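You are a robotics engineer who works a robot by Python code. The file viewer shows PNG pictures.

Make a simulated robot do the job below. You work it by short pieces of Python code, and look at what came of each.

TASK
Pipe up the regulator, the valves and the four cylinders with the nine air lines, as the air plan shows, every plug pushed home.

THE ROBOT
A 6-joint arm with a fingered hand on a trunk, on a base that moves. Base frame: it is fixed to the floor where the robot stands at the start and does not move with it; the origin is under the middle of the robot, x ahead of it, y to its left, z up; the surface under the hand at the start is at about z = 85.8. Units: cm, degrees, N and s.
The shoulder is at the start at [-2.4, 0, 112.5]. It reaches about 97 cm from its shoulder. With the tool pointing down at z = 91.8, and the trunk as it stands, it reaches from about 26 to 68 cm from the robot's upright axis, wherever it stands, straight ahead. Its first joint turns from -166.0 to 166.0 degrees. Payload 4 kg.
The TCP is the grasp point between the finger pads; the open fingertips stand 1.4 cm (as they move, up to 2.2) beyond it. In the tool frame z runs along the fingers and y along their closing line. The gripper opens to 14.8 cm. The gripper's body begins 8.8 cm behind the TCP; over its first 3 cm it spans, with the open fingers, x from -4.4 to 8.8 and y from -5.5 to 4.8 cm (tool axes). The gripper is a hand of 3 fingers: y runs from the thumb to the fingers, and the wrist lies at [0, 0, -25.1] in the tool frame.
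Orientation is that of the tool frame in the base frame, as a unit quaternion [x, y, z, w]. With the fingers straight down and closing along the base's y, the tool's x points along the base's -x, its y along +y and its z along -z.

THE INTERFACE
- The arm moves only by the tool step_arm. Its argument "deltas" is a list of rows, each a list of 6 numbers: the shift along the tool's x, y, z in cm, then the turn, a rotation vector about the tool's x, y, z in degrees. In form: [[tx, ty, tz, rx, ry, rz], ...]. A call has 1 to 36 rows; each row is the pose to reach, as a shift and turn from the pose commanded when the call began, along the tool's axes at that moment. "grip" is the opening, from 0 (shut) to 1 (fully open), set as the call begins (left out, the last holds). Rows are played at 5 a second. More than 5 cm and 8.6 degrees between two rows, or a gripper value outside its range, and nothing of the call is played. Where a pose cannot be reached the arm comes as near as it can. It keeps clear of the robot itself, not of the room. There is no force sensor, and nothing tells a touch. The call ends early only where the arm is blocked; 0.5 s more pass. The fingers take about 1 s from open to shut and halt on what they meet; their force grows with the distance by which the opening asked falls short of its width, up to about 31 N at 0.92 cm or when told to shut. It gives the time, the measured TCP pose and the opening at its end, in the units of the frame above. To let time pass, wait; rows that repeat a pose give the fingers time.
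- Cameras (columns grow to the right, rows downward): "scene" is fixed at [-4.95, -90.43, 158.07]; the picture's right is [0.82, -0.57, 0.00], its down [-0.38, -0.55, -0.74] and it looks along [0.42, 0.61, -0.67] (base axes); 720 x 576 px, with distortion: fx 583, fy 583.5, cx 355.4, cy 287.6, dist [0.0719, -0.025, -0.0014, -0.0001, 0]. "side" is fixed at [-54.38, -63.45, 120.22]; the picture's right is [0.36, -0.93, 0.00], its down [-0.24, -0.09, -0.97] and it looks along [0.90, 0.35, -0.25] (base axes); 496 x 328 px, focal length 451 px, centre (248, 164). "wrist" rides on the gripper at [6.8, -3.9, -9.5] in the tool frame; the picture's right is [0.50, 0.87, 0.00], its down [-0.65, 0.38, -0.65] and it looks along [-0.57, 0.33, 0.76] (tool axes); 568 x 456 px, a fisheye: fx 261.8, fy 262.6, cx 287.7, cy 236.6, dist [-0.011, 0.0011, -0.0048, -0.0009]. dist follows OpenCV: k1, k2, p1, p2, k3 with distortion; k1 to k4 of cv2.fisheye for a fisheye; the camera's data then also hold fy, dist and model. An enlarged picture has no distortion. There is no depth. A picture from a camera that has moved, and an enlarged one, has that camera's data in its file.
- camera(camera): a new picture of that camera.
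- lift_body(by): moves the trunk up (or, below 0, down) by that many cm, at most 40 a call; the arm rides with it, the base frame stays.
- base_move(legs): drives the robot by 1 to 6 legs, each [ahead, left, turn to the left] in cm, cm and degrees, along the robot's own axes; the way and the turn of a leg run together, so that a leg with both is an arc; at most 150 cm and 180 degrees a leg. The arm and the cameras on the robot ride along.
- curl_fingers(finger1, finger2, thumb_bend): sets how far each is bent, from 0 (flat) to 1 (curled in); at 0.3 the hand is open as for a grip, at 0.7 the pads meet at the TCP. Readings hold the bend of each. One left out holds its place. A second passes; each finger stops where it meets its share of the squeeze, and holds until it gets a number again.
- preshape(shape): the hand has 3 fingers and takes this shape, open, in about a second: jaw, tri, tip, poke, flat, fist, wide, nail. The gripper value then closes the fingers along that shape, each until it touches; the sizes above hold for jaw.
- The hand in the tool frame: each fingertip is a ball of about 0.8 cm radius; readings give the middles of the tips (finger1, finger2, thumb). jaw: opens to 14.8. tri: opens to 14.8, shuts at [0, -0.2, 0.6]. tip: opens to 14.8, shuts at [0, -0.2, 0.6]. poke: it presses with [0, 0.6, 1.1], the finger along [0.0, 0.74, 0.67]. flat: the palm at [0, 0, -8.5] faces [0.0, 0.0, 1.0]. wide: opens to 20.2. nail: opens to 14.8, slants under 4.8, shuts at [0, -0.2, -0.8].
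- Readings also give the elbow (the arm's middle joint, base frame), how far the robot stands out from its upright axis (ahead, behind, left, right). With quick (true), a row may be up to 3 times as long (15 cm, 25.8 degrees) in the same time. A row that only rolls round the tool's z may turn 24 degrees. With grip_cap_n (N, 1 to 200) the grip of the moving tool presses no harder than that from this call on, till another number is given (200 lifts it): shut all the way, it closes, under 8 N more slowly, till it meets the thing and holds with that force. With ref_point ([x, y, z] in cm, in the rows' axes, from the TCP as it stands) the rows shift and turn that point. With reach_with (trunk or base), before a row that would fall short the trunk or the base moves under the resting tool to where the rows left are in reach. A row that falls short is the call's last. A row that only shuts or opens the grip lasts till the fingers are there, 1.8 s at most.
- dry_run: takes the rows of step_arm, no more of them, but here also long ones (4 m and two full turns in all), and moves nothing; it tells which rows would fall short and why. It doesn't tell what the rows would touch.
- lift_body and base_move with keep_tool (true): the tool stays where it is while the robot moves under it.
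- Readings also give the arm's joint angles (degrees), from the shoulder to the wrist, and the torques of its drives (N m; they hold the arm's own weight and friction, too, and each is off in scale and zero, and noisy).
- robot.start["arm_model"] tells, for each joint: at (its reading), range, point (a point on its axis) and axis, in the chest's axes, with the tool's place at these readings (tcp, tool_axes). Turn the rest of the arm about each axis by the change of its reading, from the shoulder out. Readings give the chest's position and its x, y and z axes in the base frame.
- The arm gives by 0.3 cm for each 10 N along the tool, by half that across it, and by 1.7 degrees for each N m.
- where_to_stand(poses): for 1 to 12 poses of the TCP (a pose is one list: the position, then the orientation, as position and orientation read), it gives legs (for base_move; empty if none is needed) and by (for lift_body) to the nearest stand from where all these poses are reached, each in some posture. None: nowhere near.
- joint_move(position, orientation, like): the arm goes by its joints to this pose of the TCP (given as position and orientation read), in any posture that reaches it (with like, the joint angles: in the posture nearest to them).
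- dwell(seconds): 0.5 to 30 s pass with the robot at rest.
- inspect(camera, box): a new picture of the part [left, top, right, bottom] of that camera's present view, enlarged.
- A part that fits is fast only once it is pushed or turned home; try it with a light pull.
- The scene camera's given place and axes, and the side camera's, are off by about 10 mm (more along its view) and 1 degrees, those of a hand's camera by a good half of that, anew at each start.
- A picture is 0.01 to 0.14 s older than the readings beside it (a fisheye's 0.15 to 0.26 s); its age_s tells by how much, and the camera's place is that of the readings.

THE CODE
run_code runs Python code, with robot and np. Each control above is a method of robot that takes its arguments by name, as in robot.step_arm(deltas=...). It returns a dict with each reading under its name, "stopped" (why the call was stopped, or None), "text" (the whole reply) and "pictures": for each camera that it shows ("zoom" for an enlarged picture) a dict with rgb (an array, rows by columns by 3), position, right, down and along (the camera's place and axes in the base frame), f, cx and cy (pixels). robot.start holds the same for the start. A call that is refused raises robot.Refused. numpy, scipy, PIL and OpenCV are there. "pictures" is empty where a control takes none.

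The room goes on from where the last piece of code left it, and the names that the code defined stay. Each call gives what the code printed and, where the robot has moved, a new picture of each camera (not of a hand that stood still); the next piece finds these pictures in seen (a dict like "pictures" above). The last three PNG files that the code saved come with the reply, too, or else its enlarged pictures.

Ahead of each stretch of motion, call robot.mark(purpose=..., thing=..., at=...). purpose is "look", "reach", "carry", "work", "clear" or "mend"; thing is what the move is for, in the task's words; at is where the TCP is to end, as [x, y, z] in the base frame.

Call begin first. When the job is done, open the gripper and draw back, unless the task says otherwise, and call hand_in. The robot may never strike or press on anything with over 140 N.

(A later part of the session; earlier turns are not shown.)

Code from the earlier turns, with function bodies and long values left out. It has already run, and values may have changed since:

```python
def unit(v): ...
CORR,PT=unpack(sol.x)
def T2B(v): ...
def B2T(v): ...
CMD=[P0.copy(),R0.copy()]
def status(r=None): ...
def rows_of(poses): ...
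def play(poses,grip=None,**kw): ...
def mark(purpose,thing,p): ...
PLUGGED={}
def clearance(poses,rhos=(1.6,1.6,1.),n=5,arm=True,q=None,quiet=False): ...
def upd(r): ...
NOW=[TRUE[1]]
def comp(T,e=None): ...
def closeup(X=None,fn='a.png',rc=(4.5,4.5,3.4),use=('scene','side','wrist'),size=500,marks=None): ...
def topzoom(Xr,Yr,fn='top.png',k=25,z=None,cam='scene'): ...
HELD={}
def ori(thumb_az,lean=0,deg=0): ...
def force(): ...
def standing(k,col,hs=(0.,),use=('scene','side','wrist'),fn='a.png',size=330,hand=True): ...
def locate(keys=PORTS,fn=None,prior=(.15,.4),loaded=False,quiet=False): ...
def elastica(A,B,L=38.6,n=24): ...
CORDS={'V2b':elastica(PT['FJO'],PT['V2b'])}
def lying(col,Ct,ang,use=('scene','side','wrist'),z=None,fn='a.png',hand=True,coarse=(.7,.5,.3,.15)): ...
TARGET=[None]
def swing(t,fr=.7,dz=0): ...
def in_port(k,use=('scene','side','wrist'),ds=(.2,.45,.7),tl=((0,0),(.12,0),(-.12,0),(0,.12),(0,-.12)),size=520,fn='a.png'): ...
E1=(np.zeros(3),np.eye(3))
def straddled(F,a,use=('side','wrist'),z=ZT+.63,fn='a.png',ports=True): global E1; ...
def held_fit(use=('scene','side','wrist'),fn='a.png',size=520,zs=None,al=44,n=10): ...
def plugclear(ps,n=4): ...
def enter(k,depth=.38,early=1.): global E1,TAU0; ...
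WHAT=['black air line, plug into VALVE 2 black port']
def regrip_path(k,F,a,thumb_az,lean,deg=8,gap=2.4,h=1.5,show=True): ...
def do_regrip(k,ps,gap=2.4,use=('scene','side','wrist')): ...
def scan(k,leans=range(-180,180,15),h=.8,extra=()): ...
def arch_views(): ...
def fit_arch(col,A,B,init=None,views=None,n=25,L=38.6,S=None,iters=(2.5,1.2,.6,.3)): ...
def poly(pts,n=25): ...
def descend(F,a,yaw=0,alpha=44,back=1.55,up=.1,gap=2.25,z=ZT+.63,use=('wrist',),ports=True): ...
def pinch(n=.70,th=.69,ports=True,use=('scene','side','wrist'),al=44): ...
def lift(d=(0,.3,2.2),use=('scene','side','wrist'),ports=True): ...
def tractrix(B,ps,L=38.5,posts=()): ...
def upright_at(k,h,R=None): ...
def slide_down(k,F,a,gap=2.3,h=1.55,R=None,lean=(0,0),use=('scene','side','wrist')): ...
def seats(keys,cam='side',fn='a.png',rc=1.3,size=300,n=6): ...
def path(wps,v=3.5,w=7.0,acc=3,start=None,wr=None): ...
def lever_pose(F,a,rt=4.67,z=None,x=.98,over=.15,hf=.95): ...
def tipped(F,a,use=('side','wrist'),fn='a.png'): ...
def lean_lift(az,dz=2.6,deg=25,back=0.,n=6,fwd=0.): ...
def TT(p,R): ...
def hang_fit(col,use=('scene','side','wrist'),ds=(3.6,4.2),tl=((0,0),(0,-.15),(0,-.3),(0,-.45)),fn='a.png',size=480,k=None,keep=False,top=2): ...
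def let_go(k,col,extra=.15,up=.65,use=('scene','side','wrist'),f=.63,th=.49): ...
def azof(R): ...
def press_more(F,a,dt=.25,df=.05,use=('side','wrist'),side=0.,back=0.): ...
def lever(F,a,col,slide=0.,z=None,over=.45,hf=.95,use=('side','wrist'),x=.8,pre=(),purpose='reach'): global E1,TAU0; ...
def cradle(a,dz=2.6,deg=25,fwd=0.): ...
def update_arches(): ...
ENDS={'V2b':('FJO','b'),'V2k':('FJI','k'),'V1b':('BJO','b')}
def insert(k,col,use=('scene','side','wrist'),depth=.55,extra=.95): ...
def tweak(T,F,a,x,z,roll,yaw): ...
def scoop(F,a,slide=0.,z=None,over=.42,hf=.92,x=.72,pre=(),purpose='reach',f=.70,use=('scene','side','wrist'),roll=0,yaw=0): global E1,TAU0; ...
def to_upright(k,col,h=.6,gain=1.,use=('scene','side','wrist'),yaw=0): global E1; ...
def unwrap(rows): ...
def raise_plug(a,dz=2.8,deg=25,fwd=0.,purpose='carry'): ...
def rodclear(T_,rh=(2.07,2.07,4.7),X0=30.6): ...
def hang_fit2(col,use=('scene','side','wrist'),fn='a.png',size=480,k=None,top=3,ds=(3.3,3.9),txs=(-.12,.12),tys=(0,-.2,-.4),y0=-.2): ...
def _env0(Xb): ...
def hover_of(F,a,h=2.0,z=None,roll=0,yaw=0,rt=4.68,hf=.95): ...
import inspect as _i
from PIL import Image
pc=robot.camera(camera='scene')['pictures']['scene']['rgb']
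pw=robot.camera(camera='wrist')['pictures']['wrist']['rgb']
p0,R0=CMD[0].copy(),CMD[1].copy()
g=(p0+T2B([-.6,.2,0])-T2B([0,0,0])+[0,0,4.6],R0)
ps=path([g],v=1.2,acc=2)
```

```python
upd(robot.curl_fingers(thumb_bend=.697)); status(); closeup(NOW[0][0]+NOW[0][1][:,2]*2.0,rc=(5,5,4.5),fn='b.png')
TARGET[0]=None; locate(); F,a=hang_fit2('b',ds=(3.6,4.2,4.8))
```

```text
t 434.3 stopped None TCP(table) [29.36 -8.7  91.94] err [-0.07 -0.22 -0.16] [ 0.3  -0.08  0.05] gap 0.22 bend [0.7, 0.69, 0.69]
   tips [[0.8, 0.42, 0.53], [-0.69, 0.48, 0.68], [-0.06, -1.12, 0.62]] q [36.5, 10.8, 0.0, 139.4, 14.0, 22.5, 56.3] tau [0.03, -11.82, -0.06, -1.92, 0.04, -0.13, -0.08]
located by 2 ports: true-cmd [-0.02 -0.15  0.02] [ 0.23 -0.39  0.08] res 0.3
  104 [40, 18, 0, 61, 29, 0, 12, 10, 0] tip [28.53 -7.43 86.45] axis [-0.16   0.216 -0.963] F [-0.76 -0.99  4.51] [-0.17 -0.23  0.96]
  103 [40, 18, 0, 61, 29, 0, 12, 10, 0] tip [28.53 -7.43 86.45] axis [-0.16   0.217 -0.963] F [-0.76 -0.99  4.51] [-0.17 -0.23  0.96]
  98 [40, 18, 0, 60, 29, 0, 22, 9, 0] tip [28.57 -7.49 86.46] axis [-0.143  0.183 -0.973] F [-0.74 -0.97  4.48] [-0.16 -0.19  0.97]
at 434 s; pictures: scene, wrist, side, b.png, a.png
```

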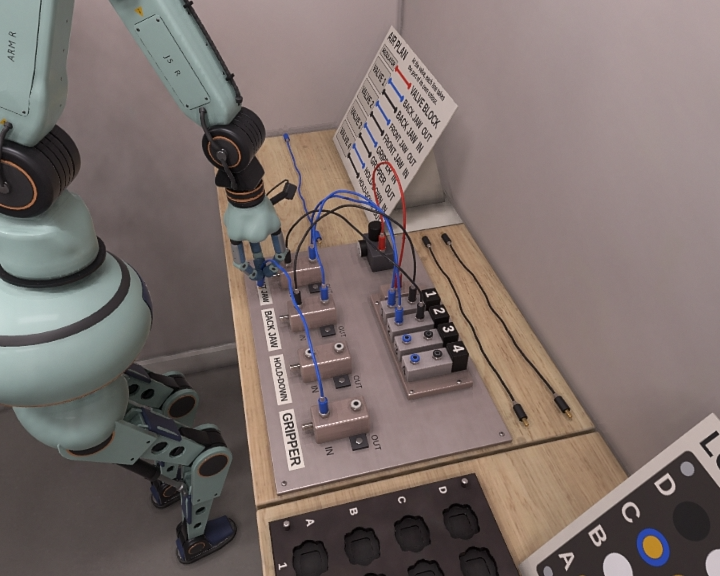

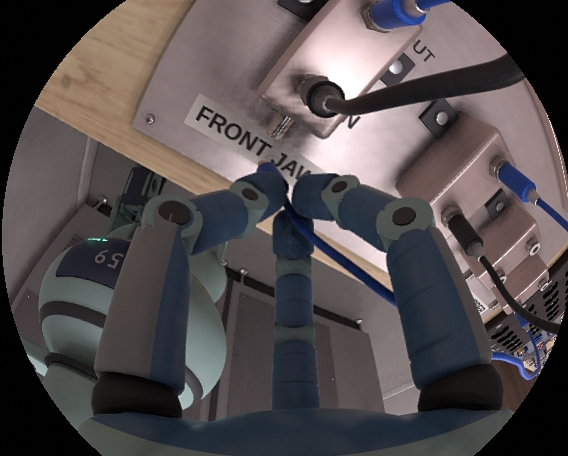

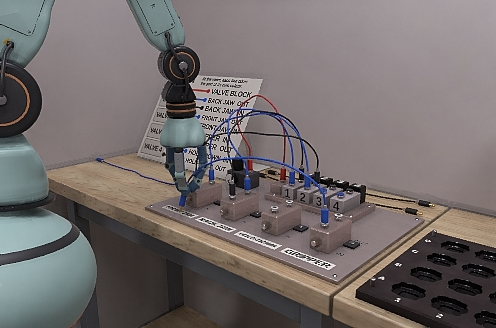

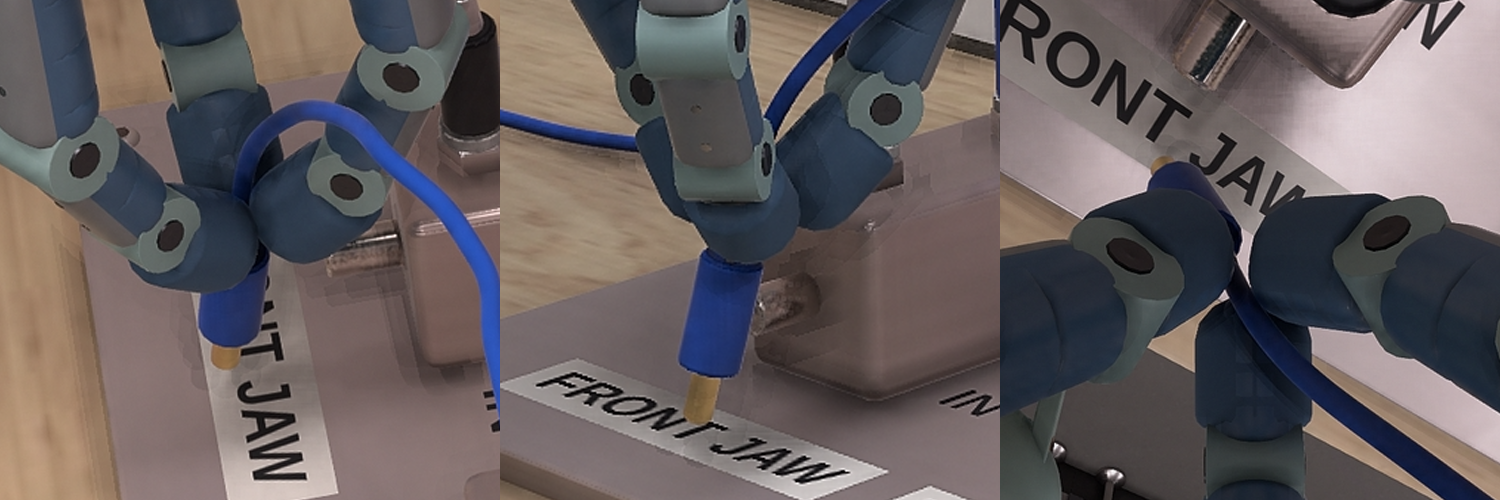

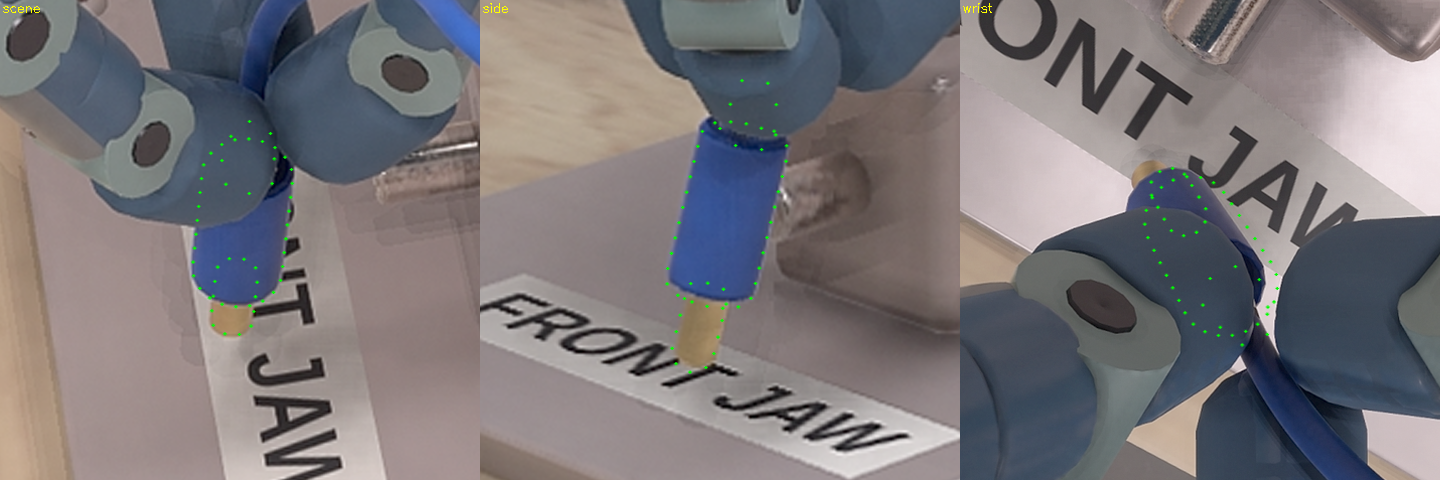

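```python
Hs=dict(HELD)
for Fh,ah in [(np.array([0,-.9,4.2]),unit(np.array([0,-.22,1]))),(np.array([0,-.3,4.2]),unit(np.array([0,-.05,1]))),(np.array([0,-1.6,4.]),unit(np.array([0,-.45,1])))]:
    HELD['F'],HELD['a']=Fh,ah; print('--',ah.round(2))
    for az in (-45,-20,-10,0,15,30,45,60):
        T=upright_at('V3b',-1.1,ori(az)); q0=np.array([50,30,0,100,0,45,np.clip((200.7-az-50+180)%360-180,-170,170)])
        b,q=clearance([T],(.9,.9,.9),q=q0,quiet=True); print(az,sorted([(v[0],k,v[1]) for k,v in b.items() if k not in('V3b',)])[:4],q.round(0))
HELD.update(Hs)
```

```text
-- [ 0.   -0.21  0.98]
-45 [(1.23, 'cordV2b', 'f1_4'), (1.51, 'plugV2b', 'f1_3'), (2.48, 'cordV2k', 'f1_8'), (2.56, 'plugV2k', 'f1_4')] [  52.   48.    0.   65.    9.   75. -170.]
-20 [(0.87, 'cordV2b', 'f1_6'), (1.35, 'plugV2b', 'f1_4'), (2.02, 'cordV2k', 'f1_8'), (2.81, 'portV3b', 'f2_0')] [ 50.  48.   0.  64.   4.  75. 169.]
-10 [(0.93, 'cordV2b', 'f1_8'), (1.49, 'plugV2b', 'f1_4'), (2.08, 'cordV2k', 'f1_9'), (2.81, 'portV3b', 'f2_0')] [ 50.  47.   0.  65.   2.  75. 161.]
0 [(1.23, 'cordV2b', 'f1_8'), (1.7, 'plugV2b', 'f1_3'), (2.29, 'cordV2k', 'f1_9'), (2.81, 'portV3b', 'f2_0')] [ 49.  47.   0.  66.  -0.  73. 152.]
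15 [(1.96, 'cordV2b', 'f1_6'), (2.15, 'plugV2b', 'f1_3'), (2.81, 'portV3b', 'f2_0'), (2.87, 'plugV2k', 'f2_5')] [ 48.  45.   0.  69.  -3.  70. 139.]
30 [(2.34, 'plugV2k', 'f2_5'), (2.59, 'plugV2b', 'f2_2'), (2.61, 'cordV2k', 'f2_6'), (2.69, 'cordV2b', 'f1_3')] [ 47.  43.   0.  72.  -5.  66. 127.]
45 [(1.96, 'cordV2k', 'f2_7'), (2.07, 'plugV2k', 'f2_5'), (2.14, 'cordV2b', 'palm'), (2.17, 'plugV2b', 'f2_3')] [ 46.  41.   0.  76.  -7.  62. 114.]
60 [(1.2, 'cordV2k', 'f2_8'), (1.48, 'cordV2b', 'f2_6'), (1.72, 'plugV2b', 'f2_4'), (2.14, 'plugV2k', 'f2_5')] [ 46.  39.   0.  80.  -8.  57. 100.]
-- [ 0.   -0.05  1.  ]
-45 [(0.92, 'cordV2b', 'f1_4'), (1.16, 'plugV2b', 'f1_4'), (1.81, 'cordV2k', 'f1_8'), (2.47, 'plugV2k', 'f1_4')] [  52.   41.    0.   78.    8.   60. -169.]
-20 [(0.57, 'cordV2b', 'f1_8'), (1.1, 'plugV2b', 'f1_4'), (1.83, 'cordV2k', 'f1_9'), (2.86, 'portV3b', 'f2_0')] [ 51.  41.   0.  77.   6.  60. 167.]
-10 [(0.98, 'cordV2b', 'f1_8'), (1.32, 'plugV2b', 'f1_4'), (2.16, 'cordV2k', 'f1_9'), (2.86, 'portV3b', 'f2_0')] [ 51.  41.   0.  78.   6.  60. 157.]
0 [(1.48, 'cordV2b', 'f1_5'), (1.65, 'plugV2b', 'f1_3'), (2.66, 'cordV2k', 'f1_9'), (2.86, 'portV3b', 'f2_0')] [ 51.  40.   0.  78.   5.  59. 148.]
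15 [(2.17, 'cordV2b', 'f1_4'), (2.17, 'plugV2b', 'f1_3'), (2.86, 'portV3b', 'f2_0'), (3.17, 'plugV2k', 'f2_4')] [ 50.  40.   0.  78.   5.  59. 133.]
30 [(2.64, 'plugV2b', 'f2_1'), (2.81, 'cordV2b', 'f1_2'), (2.83, 'plugV2k', 'f2_4'), (2.86, 'portV3b', 'f2_0')] [ 50.  40.   0.  79.   4.  58. 119.]
45 [(2.29, 'plugV2b', 'f2_2'), (2.36, 'cordV2b', 'f2_4'), (2.62, 'plugV2k', 'f2_5'), (2.65, 'cordV2k', 'f2_7')] [ 50.  39.   0.  80.   4.  57. 104.]
60 [(1.69, 'cordV2b', 'f2_6'), (1.91, 'cordV2k', 'f2_8'), (1.95, 'plugV2b', 'f2_3'), (2.68, 'plugV2k', 'f2_5')] [50. 39.  0. 81.  4. 56. 89.]
-- [ 0.   -0.41  0.91]
-45 [(1.66, 'cordV2b', 'f1_4'), (1.86, 'plugV2b', 'f1_2'), (2.63, 'plugV2k', 'f1_4'), (2.68, 'portV3b', 'f2_0')] [  53.   60.    0.   44.   11.   96. -169.]
-20 [(1.13, 'cordV2b', 'f1_4'), (1.56, 'plugV2b', 'f1_3'), (2.38, 'cordV2k', 'f1_8'), (2.68, 'portV3b', 'f2_0')] [ 50.  60.   0.  42.   2.  97. 170.]
-10 [(1.12, 'cordV2b', 'f1_6'), (1.61, 'plugV2b', 'f1_3'), (2.21, 'cordV2k', 'f1_8'), (2.68, 'portV3b', 'f2_0')] [ 48.  59.   0.  45.  -2.  95. 162.]
0 [(1.1, 'cordV2b', 'f1_8'), (1.74, 'plugV2b', 'f1_3'), (2.18, 'cordV2k', 'f1_9'), (2.68, 'portV3b', 'f2_0')] [ 47.  57.   0.  48.  -5.  92. 154.]
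15 [(1.33, 'cordV2b', 'f1_8'), (2.07, 'plugV2b', 'f1_3'), (2.25, 'cordV2k', 'f1_9'), (2.44, 'plugV2k', 'f2_5')] [ 45.  53.   0.  55. -10.  86. 143.]
30 [(1.65, 'plugV2k', 'f2_6'), (1.86, 'cordV2b', 'f1_9'), (1.97, 'cordV2k', 'f2_6'), (2.48, 'plugV2b', 'f1_2')] [ 43.  49.   0.  62. -14.  78. 132.]
45 [(1.03, 'cordV2k', 'f2_7'), (1.17, 'cordV2b', 'palm'), (1.2, 'plugV2k', 'f2_6'), (1.99, 'plugV2b', 'f2_3')] [ 42.  45.   0.  70. -18.  70. 122.]
60 [(0.1, 'cordV2b', 'palm'), (0.24, 'cordV2k', 'f2_8'), (1.32, 'plugV2k', 'f2_6'), (1.36, 'plugV2b', 'f2_4')] [ 41.  41.   0.  78. -22.  61. 112.]
at 434 s; pictures: none, as the robot has not moved
```

```python
HELD['F'],HELD['a']=np.array([0,-.9,4.3]),unit(np.array([0,-.2,1]))
H=comp(upright_at('V3b',1.3,ori(12)),E1); print(B2T(H[0]).round(2))
wps=[TT((28.2,-10.5,96.5),ori(96,100,3)),TT((28,-19,100),ori(88,100,6)),TT((34.5,-27.5,101),ori(60,60,8)),TT((43.5,-30.3,100.5),ori(28,25,10)),H]
ps=path(wps,v=2.6,w=6,acc=3); clearance(ps,(.9,.9,.9),n=7); plugclear(ps)
```

```text
[ 49.59 -29.76  97.87]
22 rows; clear: [(2.06, 'FJ', 'f0_1', 0), (2.17, 'cordV2k', 'cam', 0), (2.46, 'cordV2b', 'f1_5', 21), (2.63, 'plugFJI', 'f0_4', 0), (3.12, 'rodFJ', 'f2_0', 0), (3.13, 'portFJI', 'f0_2', 0), (3.46, 'cordV1k', 'f0_7', 4)]
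   ik err 0.00 qmin [36.  2.  0. 68. -3. 23. 59.] qmax [ 55.  44.   0. 139.  12.  73. 141.] max step 7.0 end [ 48.  44.   0.  68.  -2.  73. 141.]
   plug: [(1.17, 'board'), (1.33, 'portV3b'), (1.7, 'rodFJ'), (1.99, 'table')]
at 434 s; pictures: none, as the robot has not moved
```

```python
mark('carry',WHAT[0],H[0]); play(ps+ps[-1:]*2); status(); NOW[0]=(CMD[0]+E1[0],E1[1]@CMD[1]); TARGET[0]='V3b'; locate(); F,a=hang_fit2('b',k='V3b',ds=(3.6,4.2))
```

```text
t 439.4 stopped None TCP(table) [ 49.74 -29.61  97.82] err [ 0.15  0.15 -0.05] [-0.04 -0.48  0.16] gap 0.19 bend [0.7, 0.69, 0.69]
   tips [[0.8, 0.42, 0.53], [-0.69, 0.48, 0.68], [-0.06, -1.12, 0.62]] q [48.3, 43.5, 0.0, 68.0, -1.6, 72.1, 141.2] tau [0.96, -23.67, -0.01, -4.99, -0.06, 0.0, -0.02]
   target hole 0.70 [303.8 312. ] [303.4 311.8]
located by 3 ports: true-cmd [ 0.11  0.18 -0.02] [ 0.02 -0.36  0.11] res 0.3
  175 [36, 22, 0, 62, 32, 8, 33, 14, 0] tip [-0.01  0.08  1.06] axis [-0.04  -0.024 -0.999] F [-0.01 -0.72  4.51] [ 0.01 -0.15  0.99]
  173 [39, 21, 0, 62, 31, 9, 33, 14, 0] tip [-0.    0.1   1.06] axis [-0.028 -0.007 -1.   ] F [-0.01 -0.72  4.51] [ 0.   -0.17  0.99]
  172 [38, 21, 0, 62, 31, 8, 33, 14, 0] tip [-0.01  0.08  1.06] axis [-0.033 -0.019 -0.999] F [-0.   -0.72  4.5 ] [ 0.01 -0.16  0.99]
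at 440 s; pictures: scene, wrist, side, a.png
```

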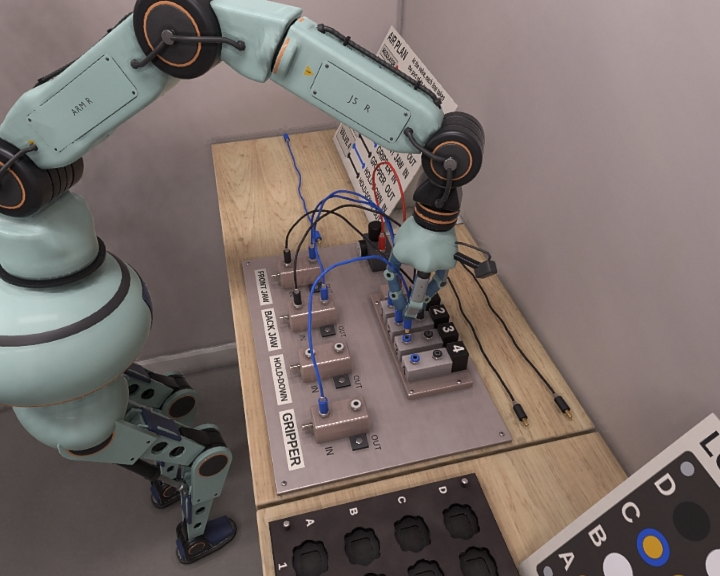

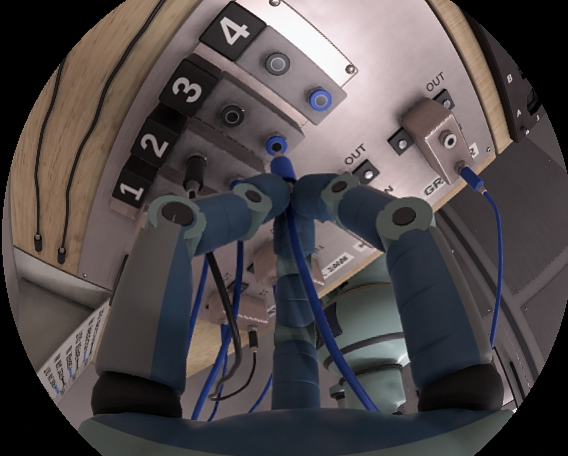

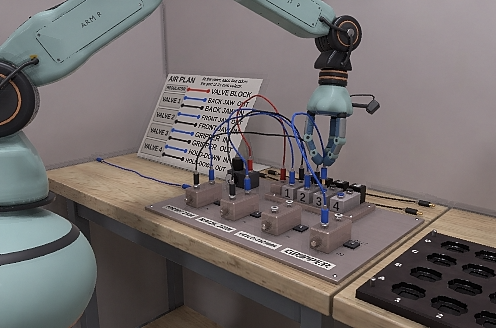

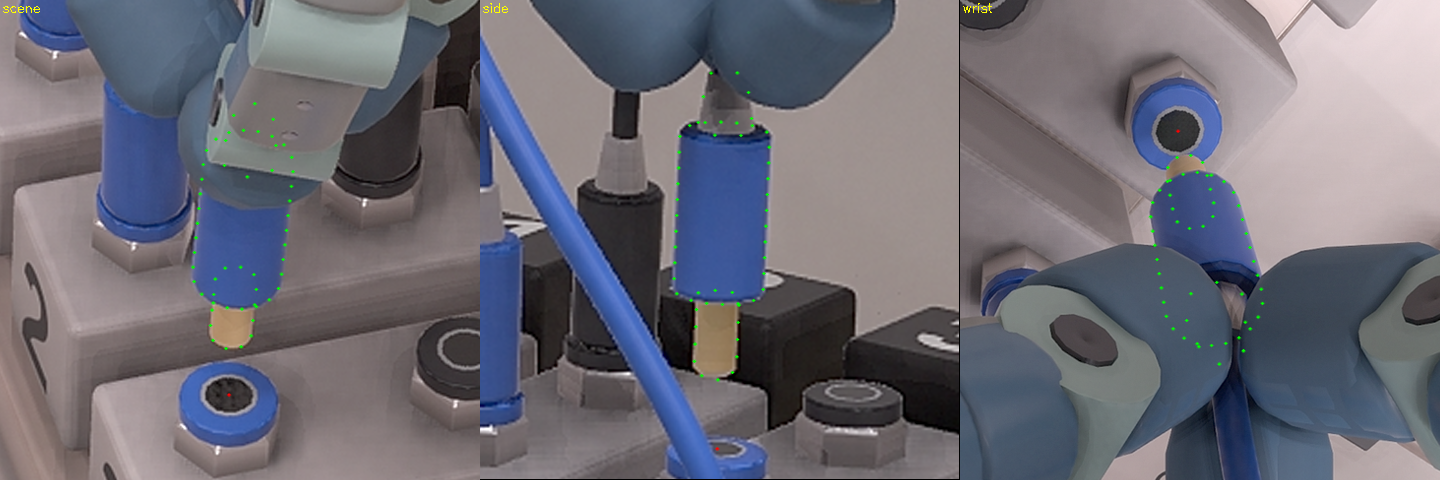

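```python
F,a=insert('V3b','b',extra=.95)
```

```text
tips [[0.69, 0.47, 0.66], [-0.74, 0.57, 0.7], [0.03, -0.99, 0.67]] force [0.2 0.4 4. ]
  109 [26, 10, 0, 58, 22, 1, 27, 1, 0] tip-port [-0.2  -0.23 -0.09] axis [-0.029 -0.039 -0.999]
  107 [28, 9, 0, 58, 21, 1, 26, 3, 0] tip-port [-0.19 -0.23 -0.07] axis [-0.012 -0.03  -0.999]
  107 [28, 9, 0, 58, 21, 1, 26, 2, 0] tip-port [-0.2  -0.23 -0.07] axis [-0.014 -0.031 -0.999]
NOT IN
at 441 s; pictures: scene, wrist, side, b.png
```

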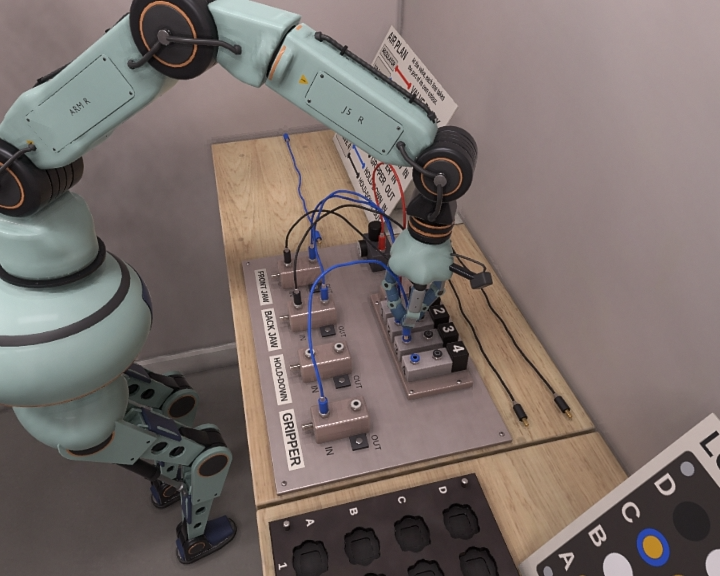

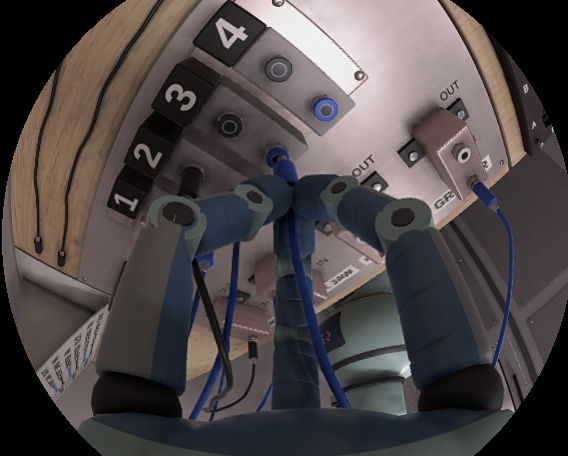

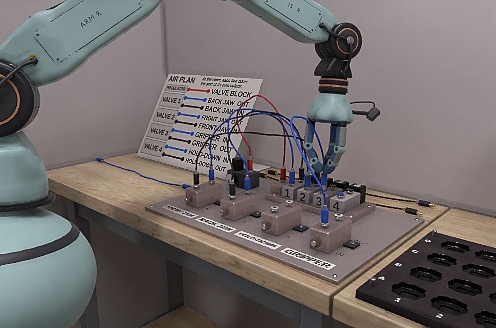

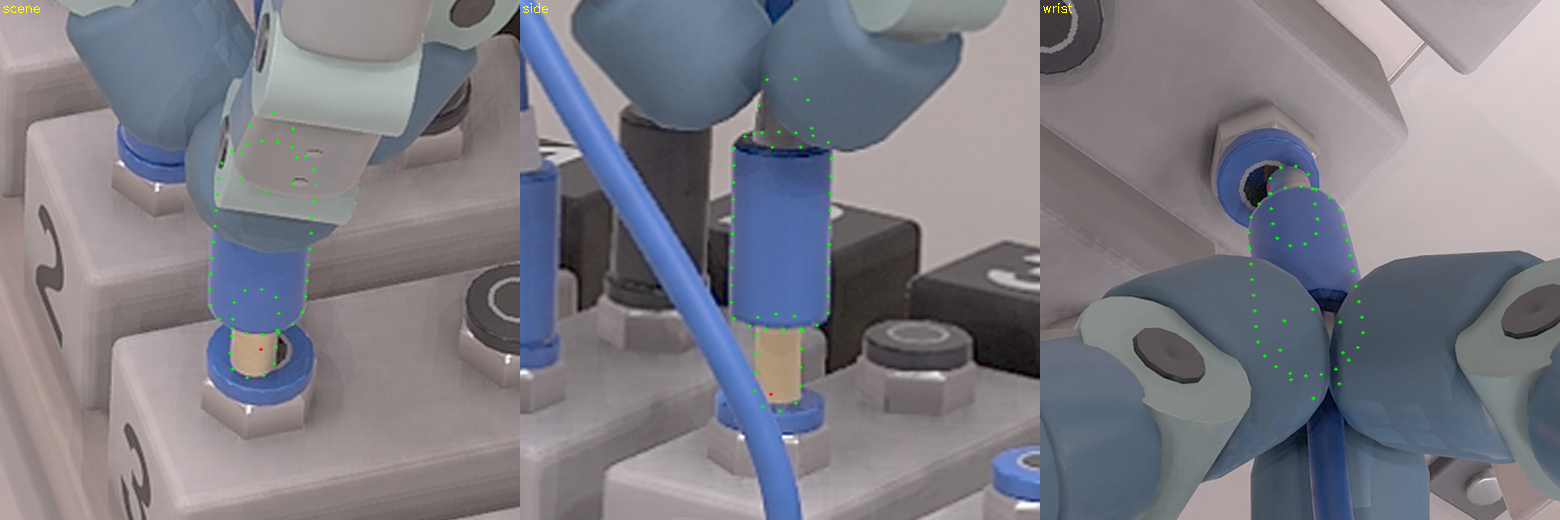

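```python
p0,R0=CMD[0].copy(),CMD[1].copy(); sh=T2B([.2,.23,0])-T2B([0,0,0])
ps=[(p0+[0,0,.45],R0),(p0+[0,0,.8]+sh*.4,R0),(p0+[0,0,.85]+sh,R0)]
mark('mend',WHAT[0],ps[-1][0]); play(ps+ps[-1:]*2); status(); NOW[0]=(CMD[0]+E1[0],E1[1]@CMD[1]); TARGET[0]='V3b'; locate(); F,a=hang_fit2('b',k='V3b',ds=(3.5,3.9),tys=(0,-.2))
```

```text
t 442.6 stopped None TCP(table) [ 49.63 -29.75  96.99] err [ 0.06  0.   -0.12] [-0.05 -0.25  0.16] gap 0.12 bend [0.7, 0.69, 0.69]
   tips [[0.69, 0.47, 0.66], [-0.76, 0.54, 0.55], [0.01, -1.02, 0.53]] q [49.2, 42.9, 0.0, 70.5, 0.6, 68.9, 139.4] tau [1.44, -23.14, -0.33, -4.83, -0.03, 0.05, -0.03]
   target hole 0.70 [283.4 302. ] [282.1 298.7]
located by 4 ports: true-cmd [-0.02  0.05  0.07] [-0.09 -1.   -0.13] res 4.9
  148 [30, 21, 0, 60, 31, 5, 29, 14, 0] tip [-0.09 -0.01  0.56] axis [-0.027 -0.031 -0.999] F [ 0.02 -0.51  4.35] [ 0.03 -0.11  0.99]
  135 [31, 21, 0, 60, 31, 4, 28, 16, 0] tip [-0.07 -0.01  0.57] axis [-0.003 -0.029 -1.   ] F [ 0.02 -0.5   4.35] [ 0.04 -0.13  0.99]
  118 [29, 24, 0, 60, 33, 5, 27, 10, 0] tip [-0.22 -0.09  0.57] axis [-0.118 -0.09  -0.989] F [ 0.03 -0.49  4.36] [ 0.07 -0.01  1.  ]
at 443 s; pictures: scene, wrist, side, a.png
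```

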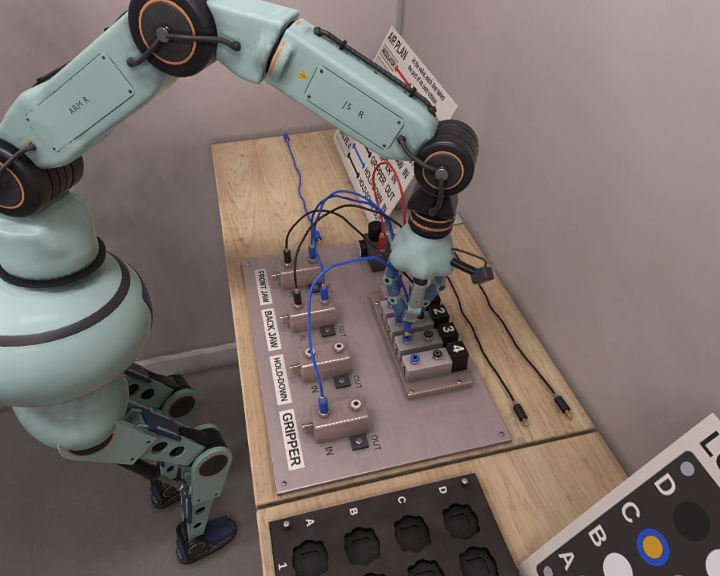

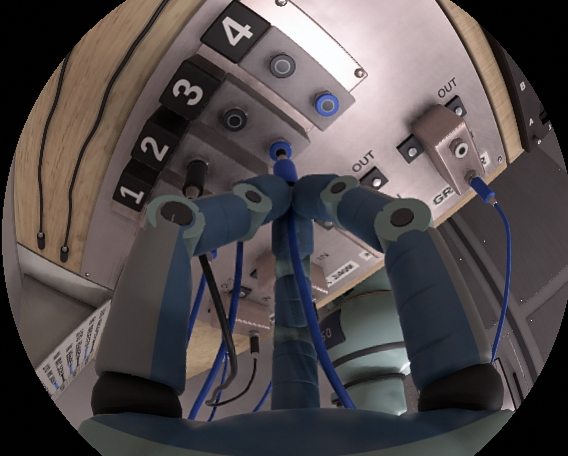

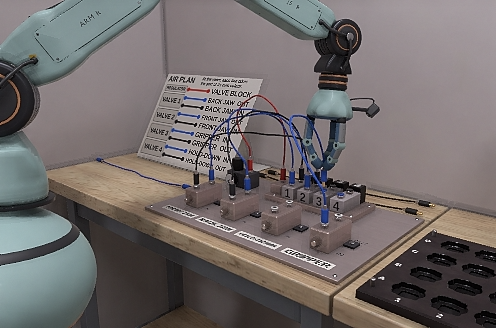

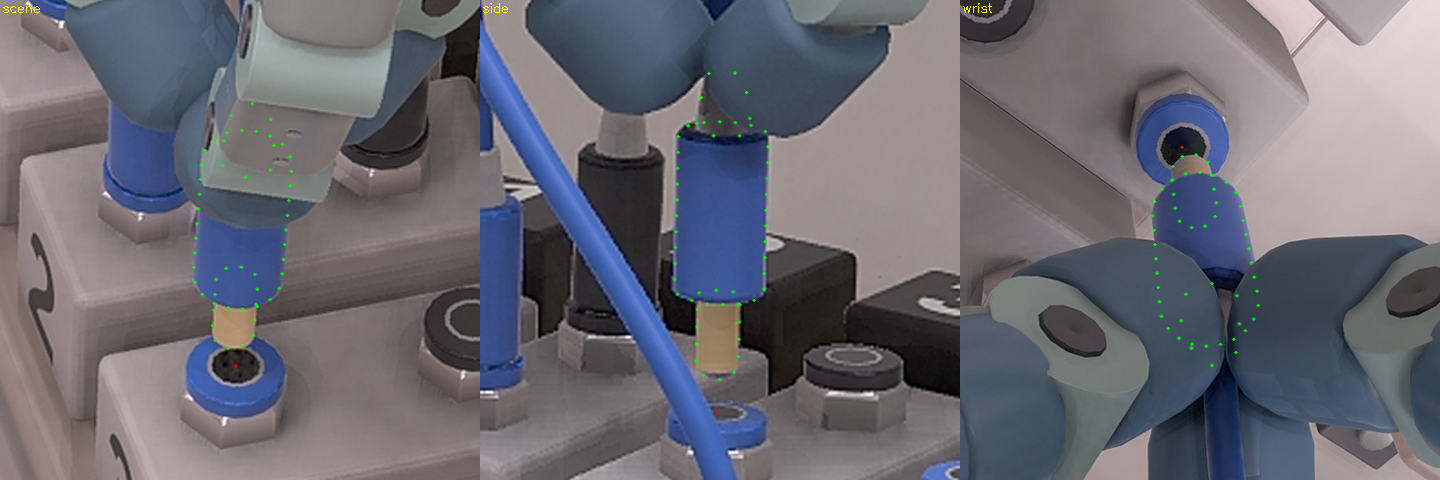

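```python
def insert(k,col,use=('scene','side','wrist'),depth=.55,extra=.95,early=1.):
    enter(k,depth=depth,early=early); F,a=in_port(k,use=use,ds=(.1,.35,.55),tl=((0,0),(.1,0),(-.1,0)),fn='b.png'); tip=F+a*1.19-PT[k]
    if not(tip[2]<-.22 and np.linalg.norm(tip[:2])<.12 and a[2]<-.99): print('NOT IN'); return F,a
    hf=F[2]-PT[k][2]; p0,R=CMD[0].copy(),CMD[1].copy(); tot=hf+extra; n=5
    ps=[(p0-[0,0,tot*(i+1)/n],R) for i in range(n)]; mark('work',WHAT[0],ps[-1][0])
    play(ps+ps[-1:]*2,grip=0,grip_cap_n=200); status(); print('push',force()); locate(loaded=True,quiet=True); return standing(k,col,(0.,.3,.6),use,size=500)
TARGET[0]=None; locate(); F,a=hang_fit('b',k='V3b',keep=True,fn='c.png')
tip=B2T(F+a*1.19-PT['V3b'])
if np.linalg.norm(tip[:2])<.15: F,a=insert('V3b','b',extra=.95,early=0.)
```

```text
located by 4 ports: true-cmd [ 0.04  0.03 -0.  ] [ 0.46 -0.08  0.07] res 1.1
  148 [29, 21, 0, 59, 31, 4, 28, 15, 0] tip [-0.08  0.    0.55] axis [-0.029 -0.031 -0.999] F [ 0.04 -0.52  4.29] [ 0.05 -0.12  0.99]
  148 [29, 21, 0, 59, 31, 4, 28, 15, 0] tip [-0.08  0.    0.55] axis [-0.029 -0.032 -0.999] F [ 0.04 -0.52  4.29] [ 0.05 -0.12  0.99]
tips [[0.69, 0.47, 0.66], [-0.76, 0.54, 0.55], [-0.02, -0.89, 0.79]] force [-0.   0.2  0.9]
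  94 [28, 4, 0, 59, 14, 3, 27, 1, 0] tip-port [ 0.04  0.01 -0.27] axis [ 0.057 -0.013 -0.998]
  93 [28, 5, 0, 59, 15, 4, 28, 0, 0] tip-port [-0.07 -0.07 -0.29] axis [-0.014 -0.058 -0.998]
  93 [28, 5, 0, 59, 15, 4, 28, 0, 0] tip-port [-0.07 -0.07 -0.29] axis [-0.013 -0.057 -0.998]
t 446.2 stopped None TCP(table) [ 49.81 -29.84  94.81] err [ 0.15 -0.09  0.67] [-0.21 -0.55  0.18] gap 0.15 bend [0.7, 0.7, 0.7]
   tips [[0.72, 0.5, 0.49], [-0.74, 0.62, 0.59], [-0.03, -0.72, 0.48]] q [48.9, 44.6, 0.0, 71.1, 0.5, 66.3, 139.7] tau [0.03, -13.35, -0.13, 0.15, 0.45, -0.27, -0.04]
push [ 0.4 -0.8 16.4]
V3b face - port [ 0.08 -0.08  0.04] axis [ 0.054 -0.101 -0.993] [21, 0, 0, 45, 0, 0, 20, 0, 0] score 50
at 446 s; pictures: scene, wrist, side, c.png, b.png, a.png
```

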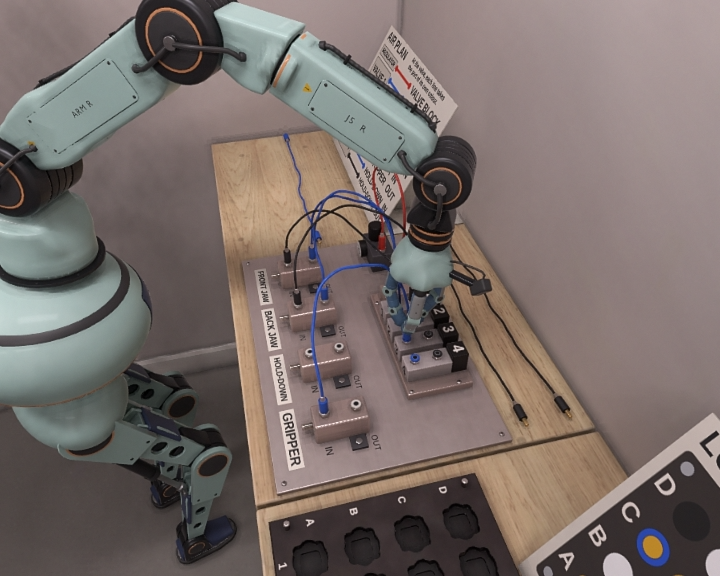

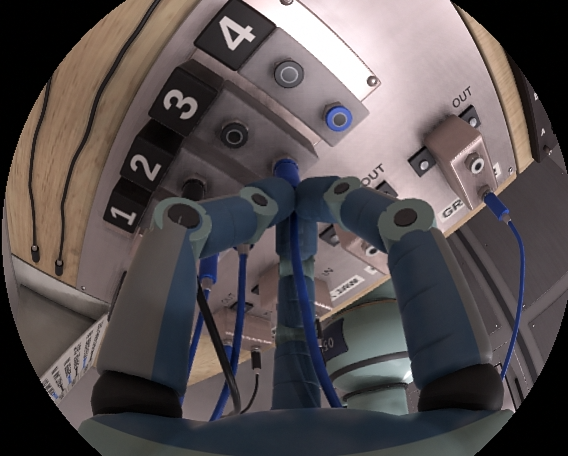

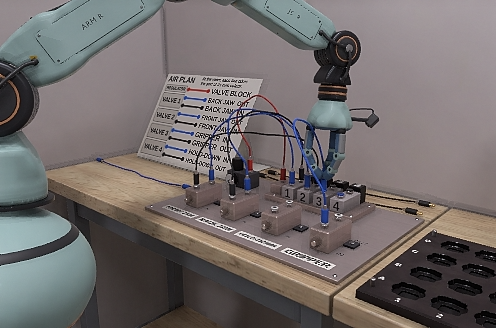

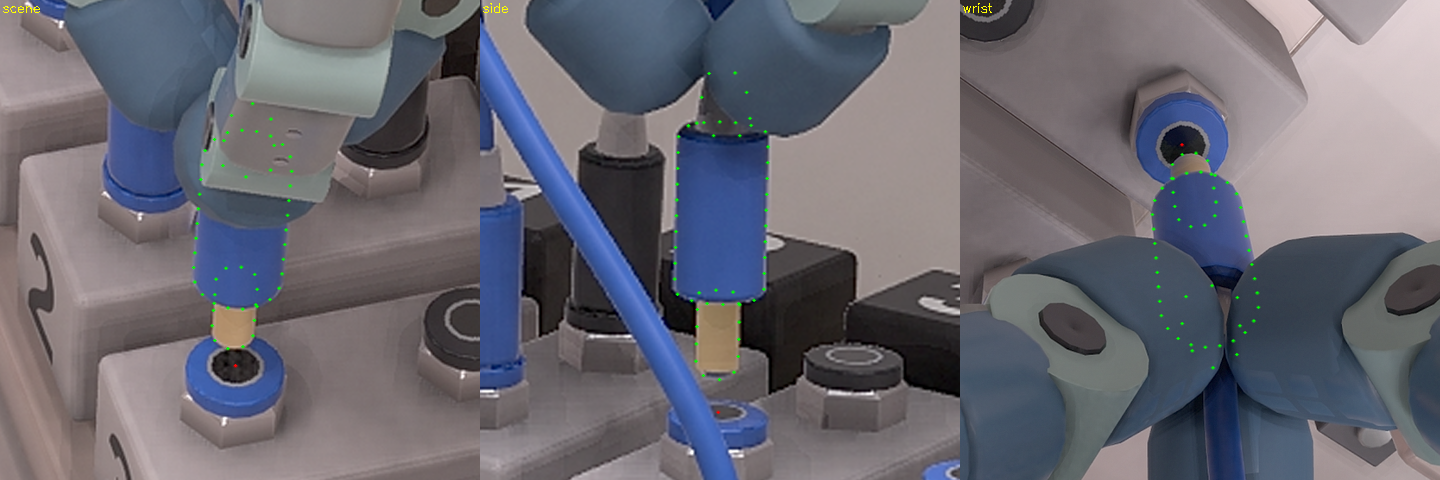

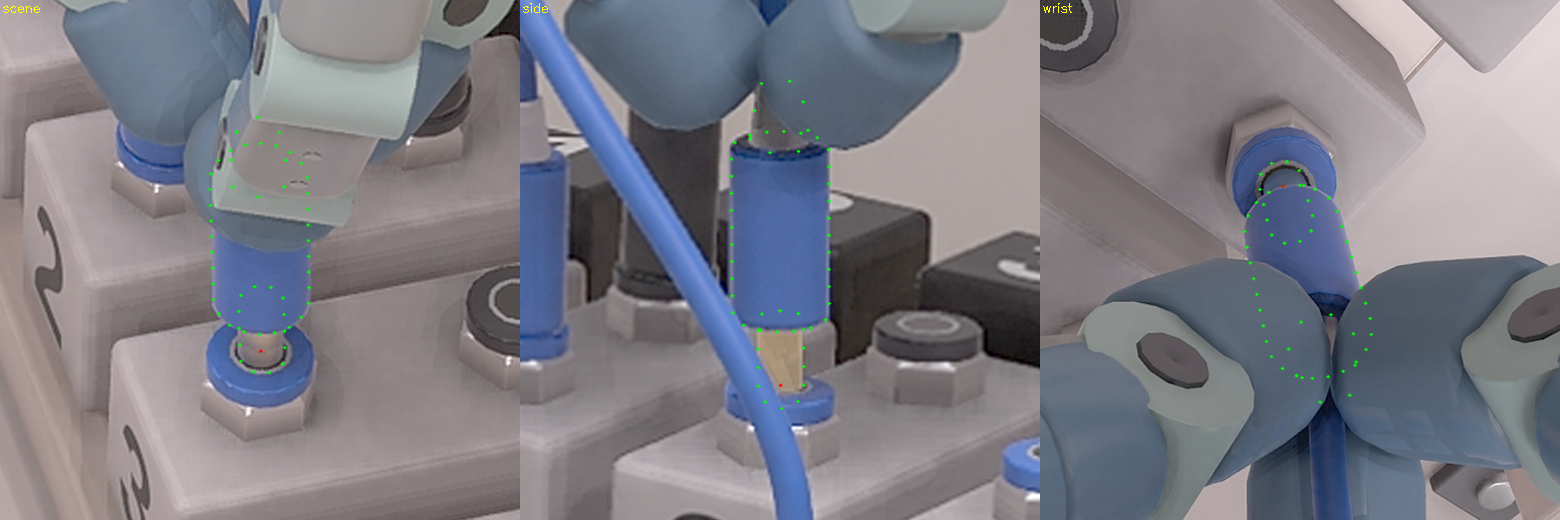

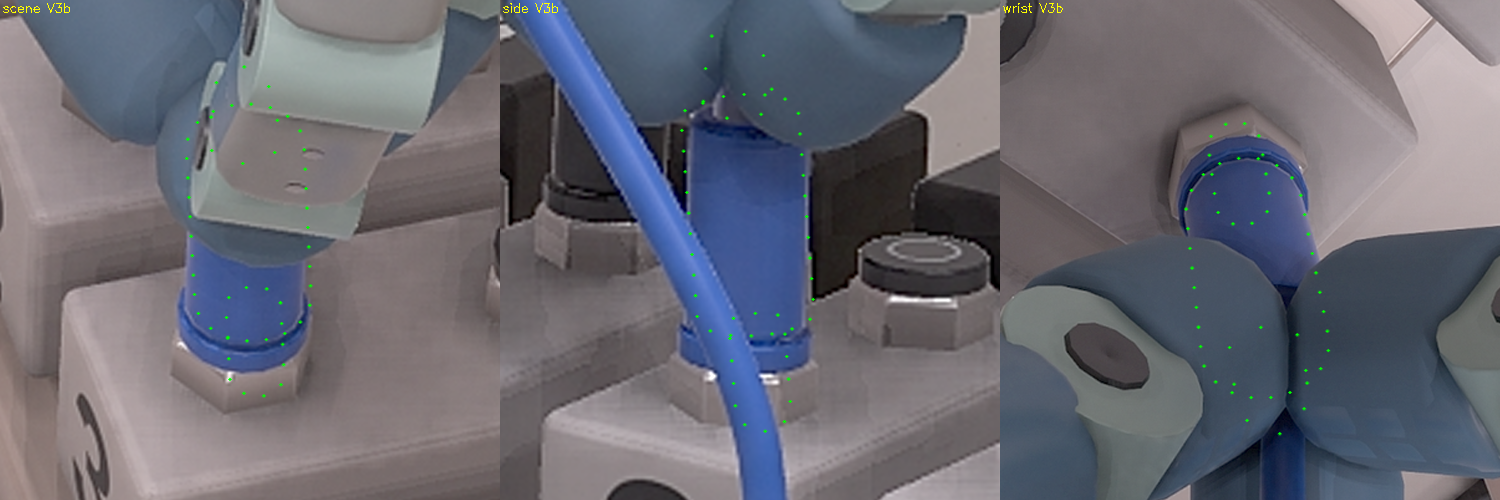

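```python
F,a=let_go('V3b','b',extra=.15,up=.78); status()
```

```text
[[1.85, 1.14, 0.57], [-2.0, 1.13, 0.63], [0.07, -4.62, 0.57]]
V3b face - port [ 0.04 -0.04 -0.04] axis [ 0.023 -0.024 -0.999] [6, 0, 0, 60, 0, 12, 62, 0, 5] score 102
t 448.6 stopped None TCP(table) [ 49.69 -29.74  94.88] err [ 0.04  0.02 -0.04] [-0.15 -0.19  0.17] gap 4.49 bend [0.63, 0.63, 0.49]
   tips [[1.85, 1.14, 0.57], [-2.0, 1.13, 0.63], [0.07, -4.62, 0.57]] q [49.0, 44.4, 0.0, 71.2, 0.6, 66.6, 139.6] tau [1.9, -23.28, -0.25, -5.02, -0.05, 0.05, -0.02]
at 449 s; pictures: scene, wrist, side, a.png
```

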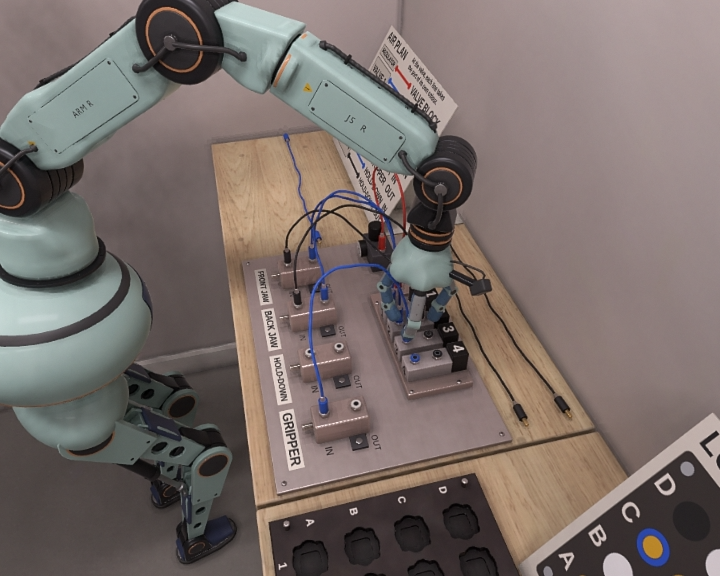

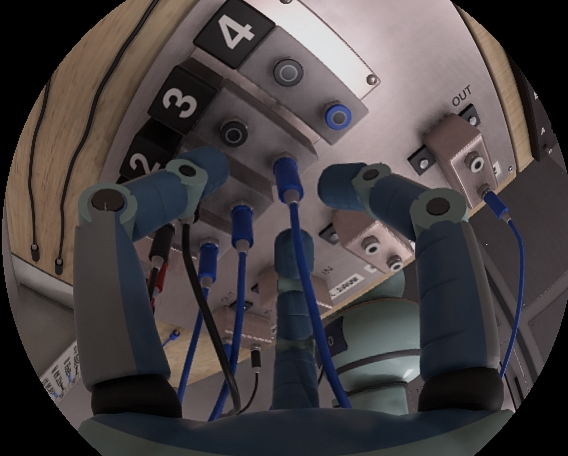

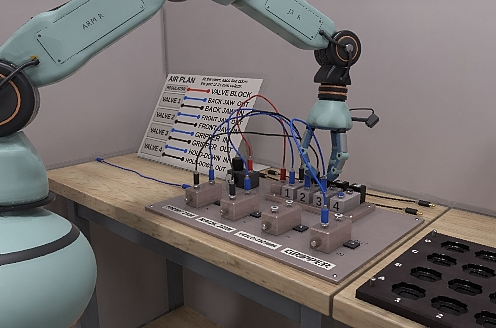

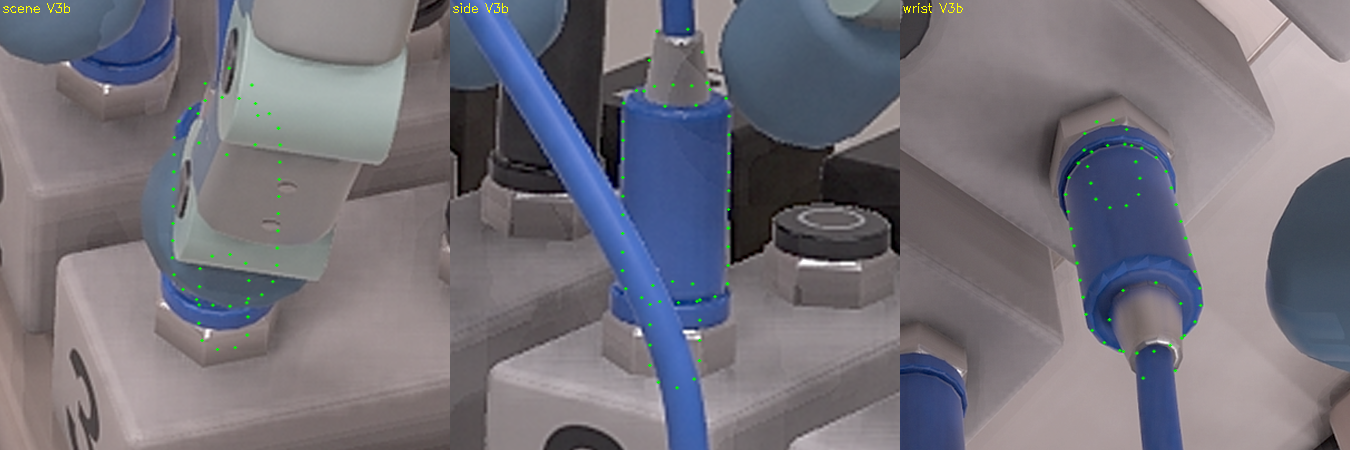

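```python
print(ENDS)
F5,a5=lying('b',(41.9,6.2),-90,use=('scene','side'),hand=False,coarse=(.3,.15))
topzoom((24,58),(-6,55),k=14)
```

```text
{'V2b': ('FJO', 'b'), 'V2k': ('FJI', 'k'), 'V1b': ('BJO', 'b'), 'V1k': ('BJI', 'k'), 'VB': ('REG', 'r')}
front [41.87  4.97 85.75] dir -87.4 [59, 19, 2, 42, 3, 4] score 97
at 449 s; pictures: a.png, top.png
```

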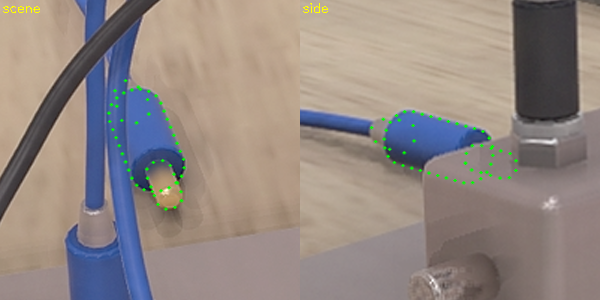

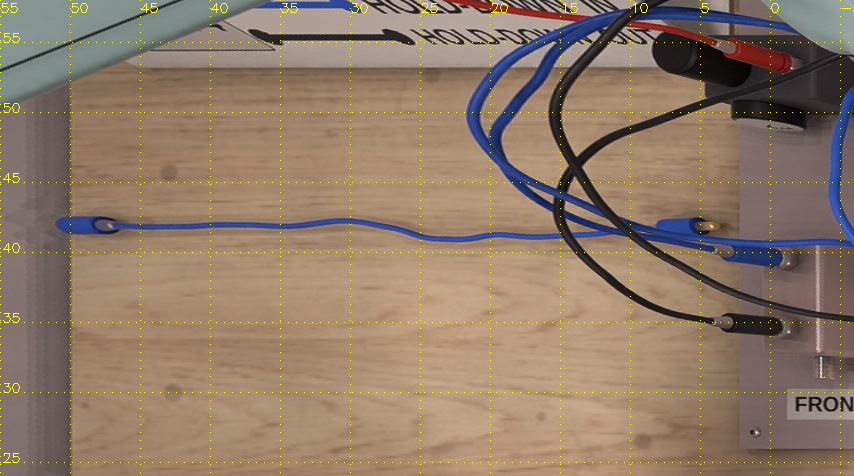

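```python
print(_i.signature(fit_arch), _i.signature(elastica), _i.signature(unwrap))
Hv=hover_of(F5,a5,h=1.8); print(B2T(Hv[0]).round(2), B2T(Hv[1][:,2]).round(3))
Hc=comp(Hv,(np.zeros(3),np.eye(3)))
wps=[TT((50.8,-30.0,99),ori(12,12,6)),TT((52.3,-30.3,106),ori(12,12,0)),TT((51.5,-27,112),ori(45)),TT((47,-15,113),ori(130)),TT((43,-1,110),ori(215)),TT((42,7,101),ori(265)),TT((41.8,8.2,95),ori(272.6)),Hv]
ps=path(wps,v=4,w=7,wr=20,acc=3); clearance(ps,(2.2,2.2,4.6),n=8)
r=robot.dry_run(deltas=unwrap(rows_of(ps))); print(r['text'][:600])
```

```text
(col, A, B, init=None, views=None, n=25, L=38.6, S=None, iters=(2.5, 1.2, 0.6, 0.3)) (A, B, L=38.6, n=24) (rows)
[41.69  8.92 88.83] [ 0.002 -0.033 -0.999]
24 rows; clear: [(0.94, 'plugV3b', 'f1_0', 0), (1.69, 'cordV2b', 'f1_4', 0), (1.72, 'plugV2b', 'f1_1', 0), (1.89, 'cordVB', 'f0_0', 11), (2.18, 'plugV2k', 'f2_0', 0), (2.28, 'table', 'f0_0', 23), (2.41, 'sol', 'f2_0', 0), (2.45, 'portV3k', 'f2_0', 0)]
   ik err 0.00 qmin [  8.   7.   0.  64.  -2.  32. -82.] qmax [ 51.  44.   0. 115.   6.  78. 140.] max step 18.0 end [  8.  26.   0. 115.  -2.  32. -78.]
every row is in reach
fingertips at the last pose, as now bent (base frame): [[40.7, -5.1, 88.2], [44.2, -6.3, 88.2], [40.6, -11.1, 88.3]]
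at 449 s; pictures: scene, wrist, side
```

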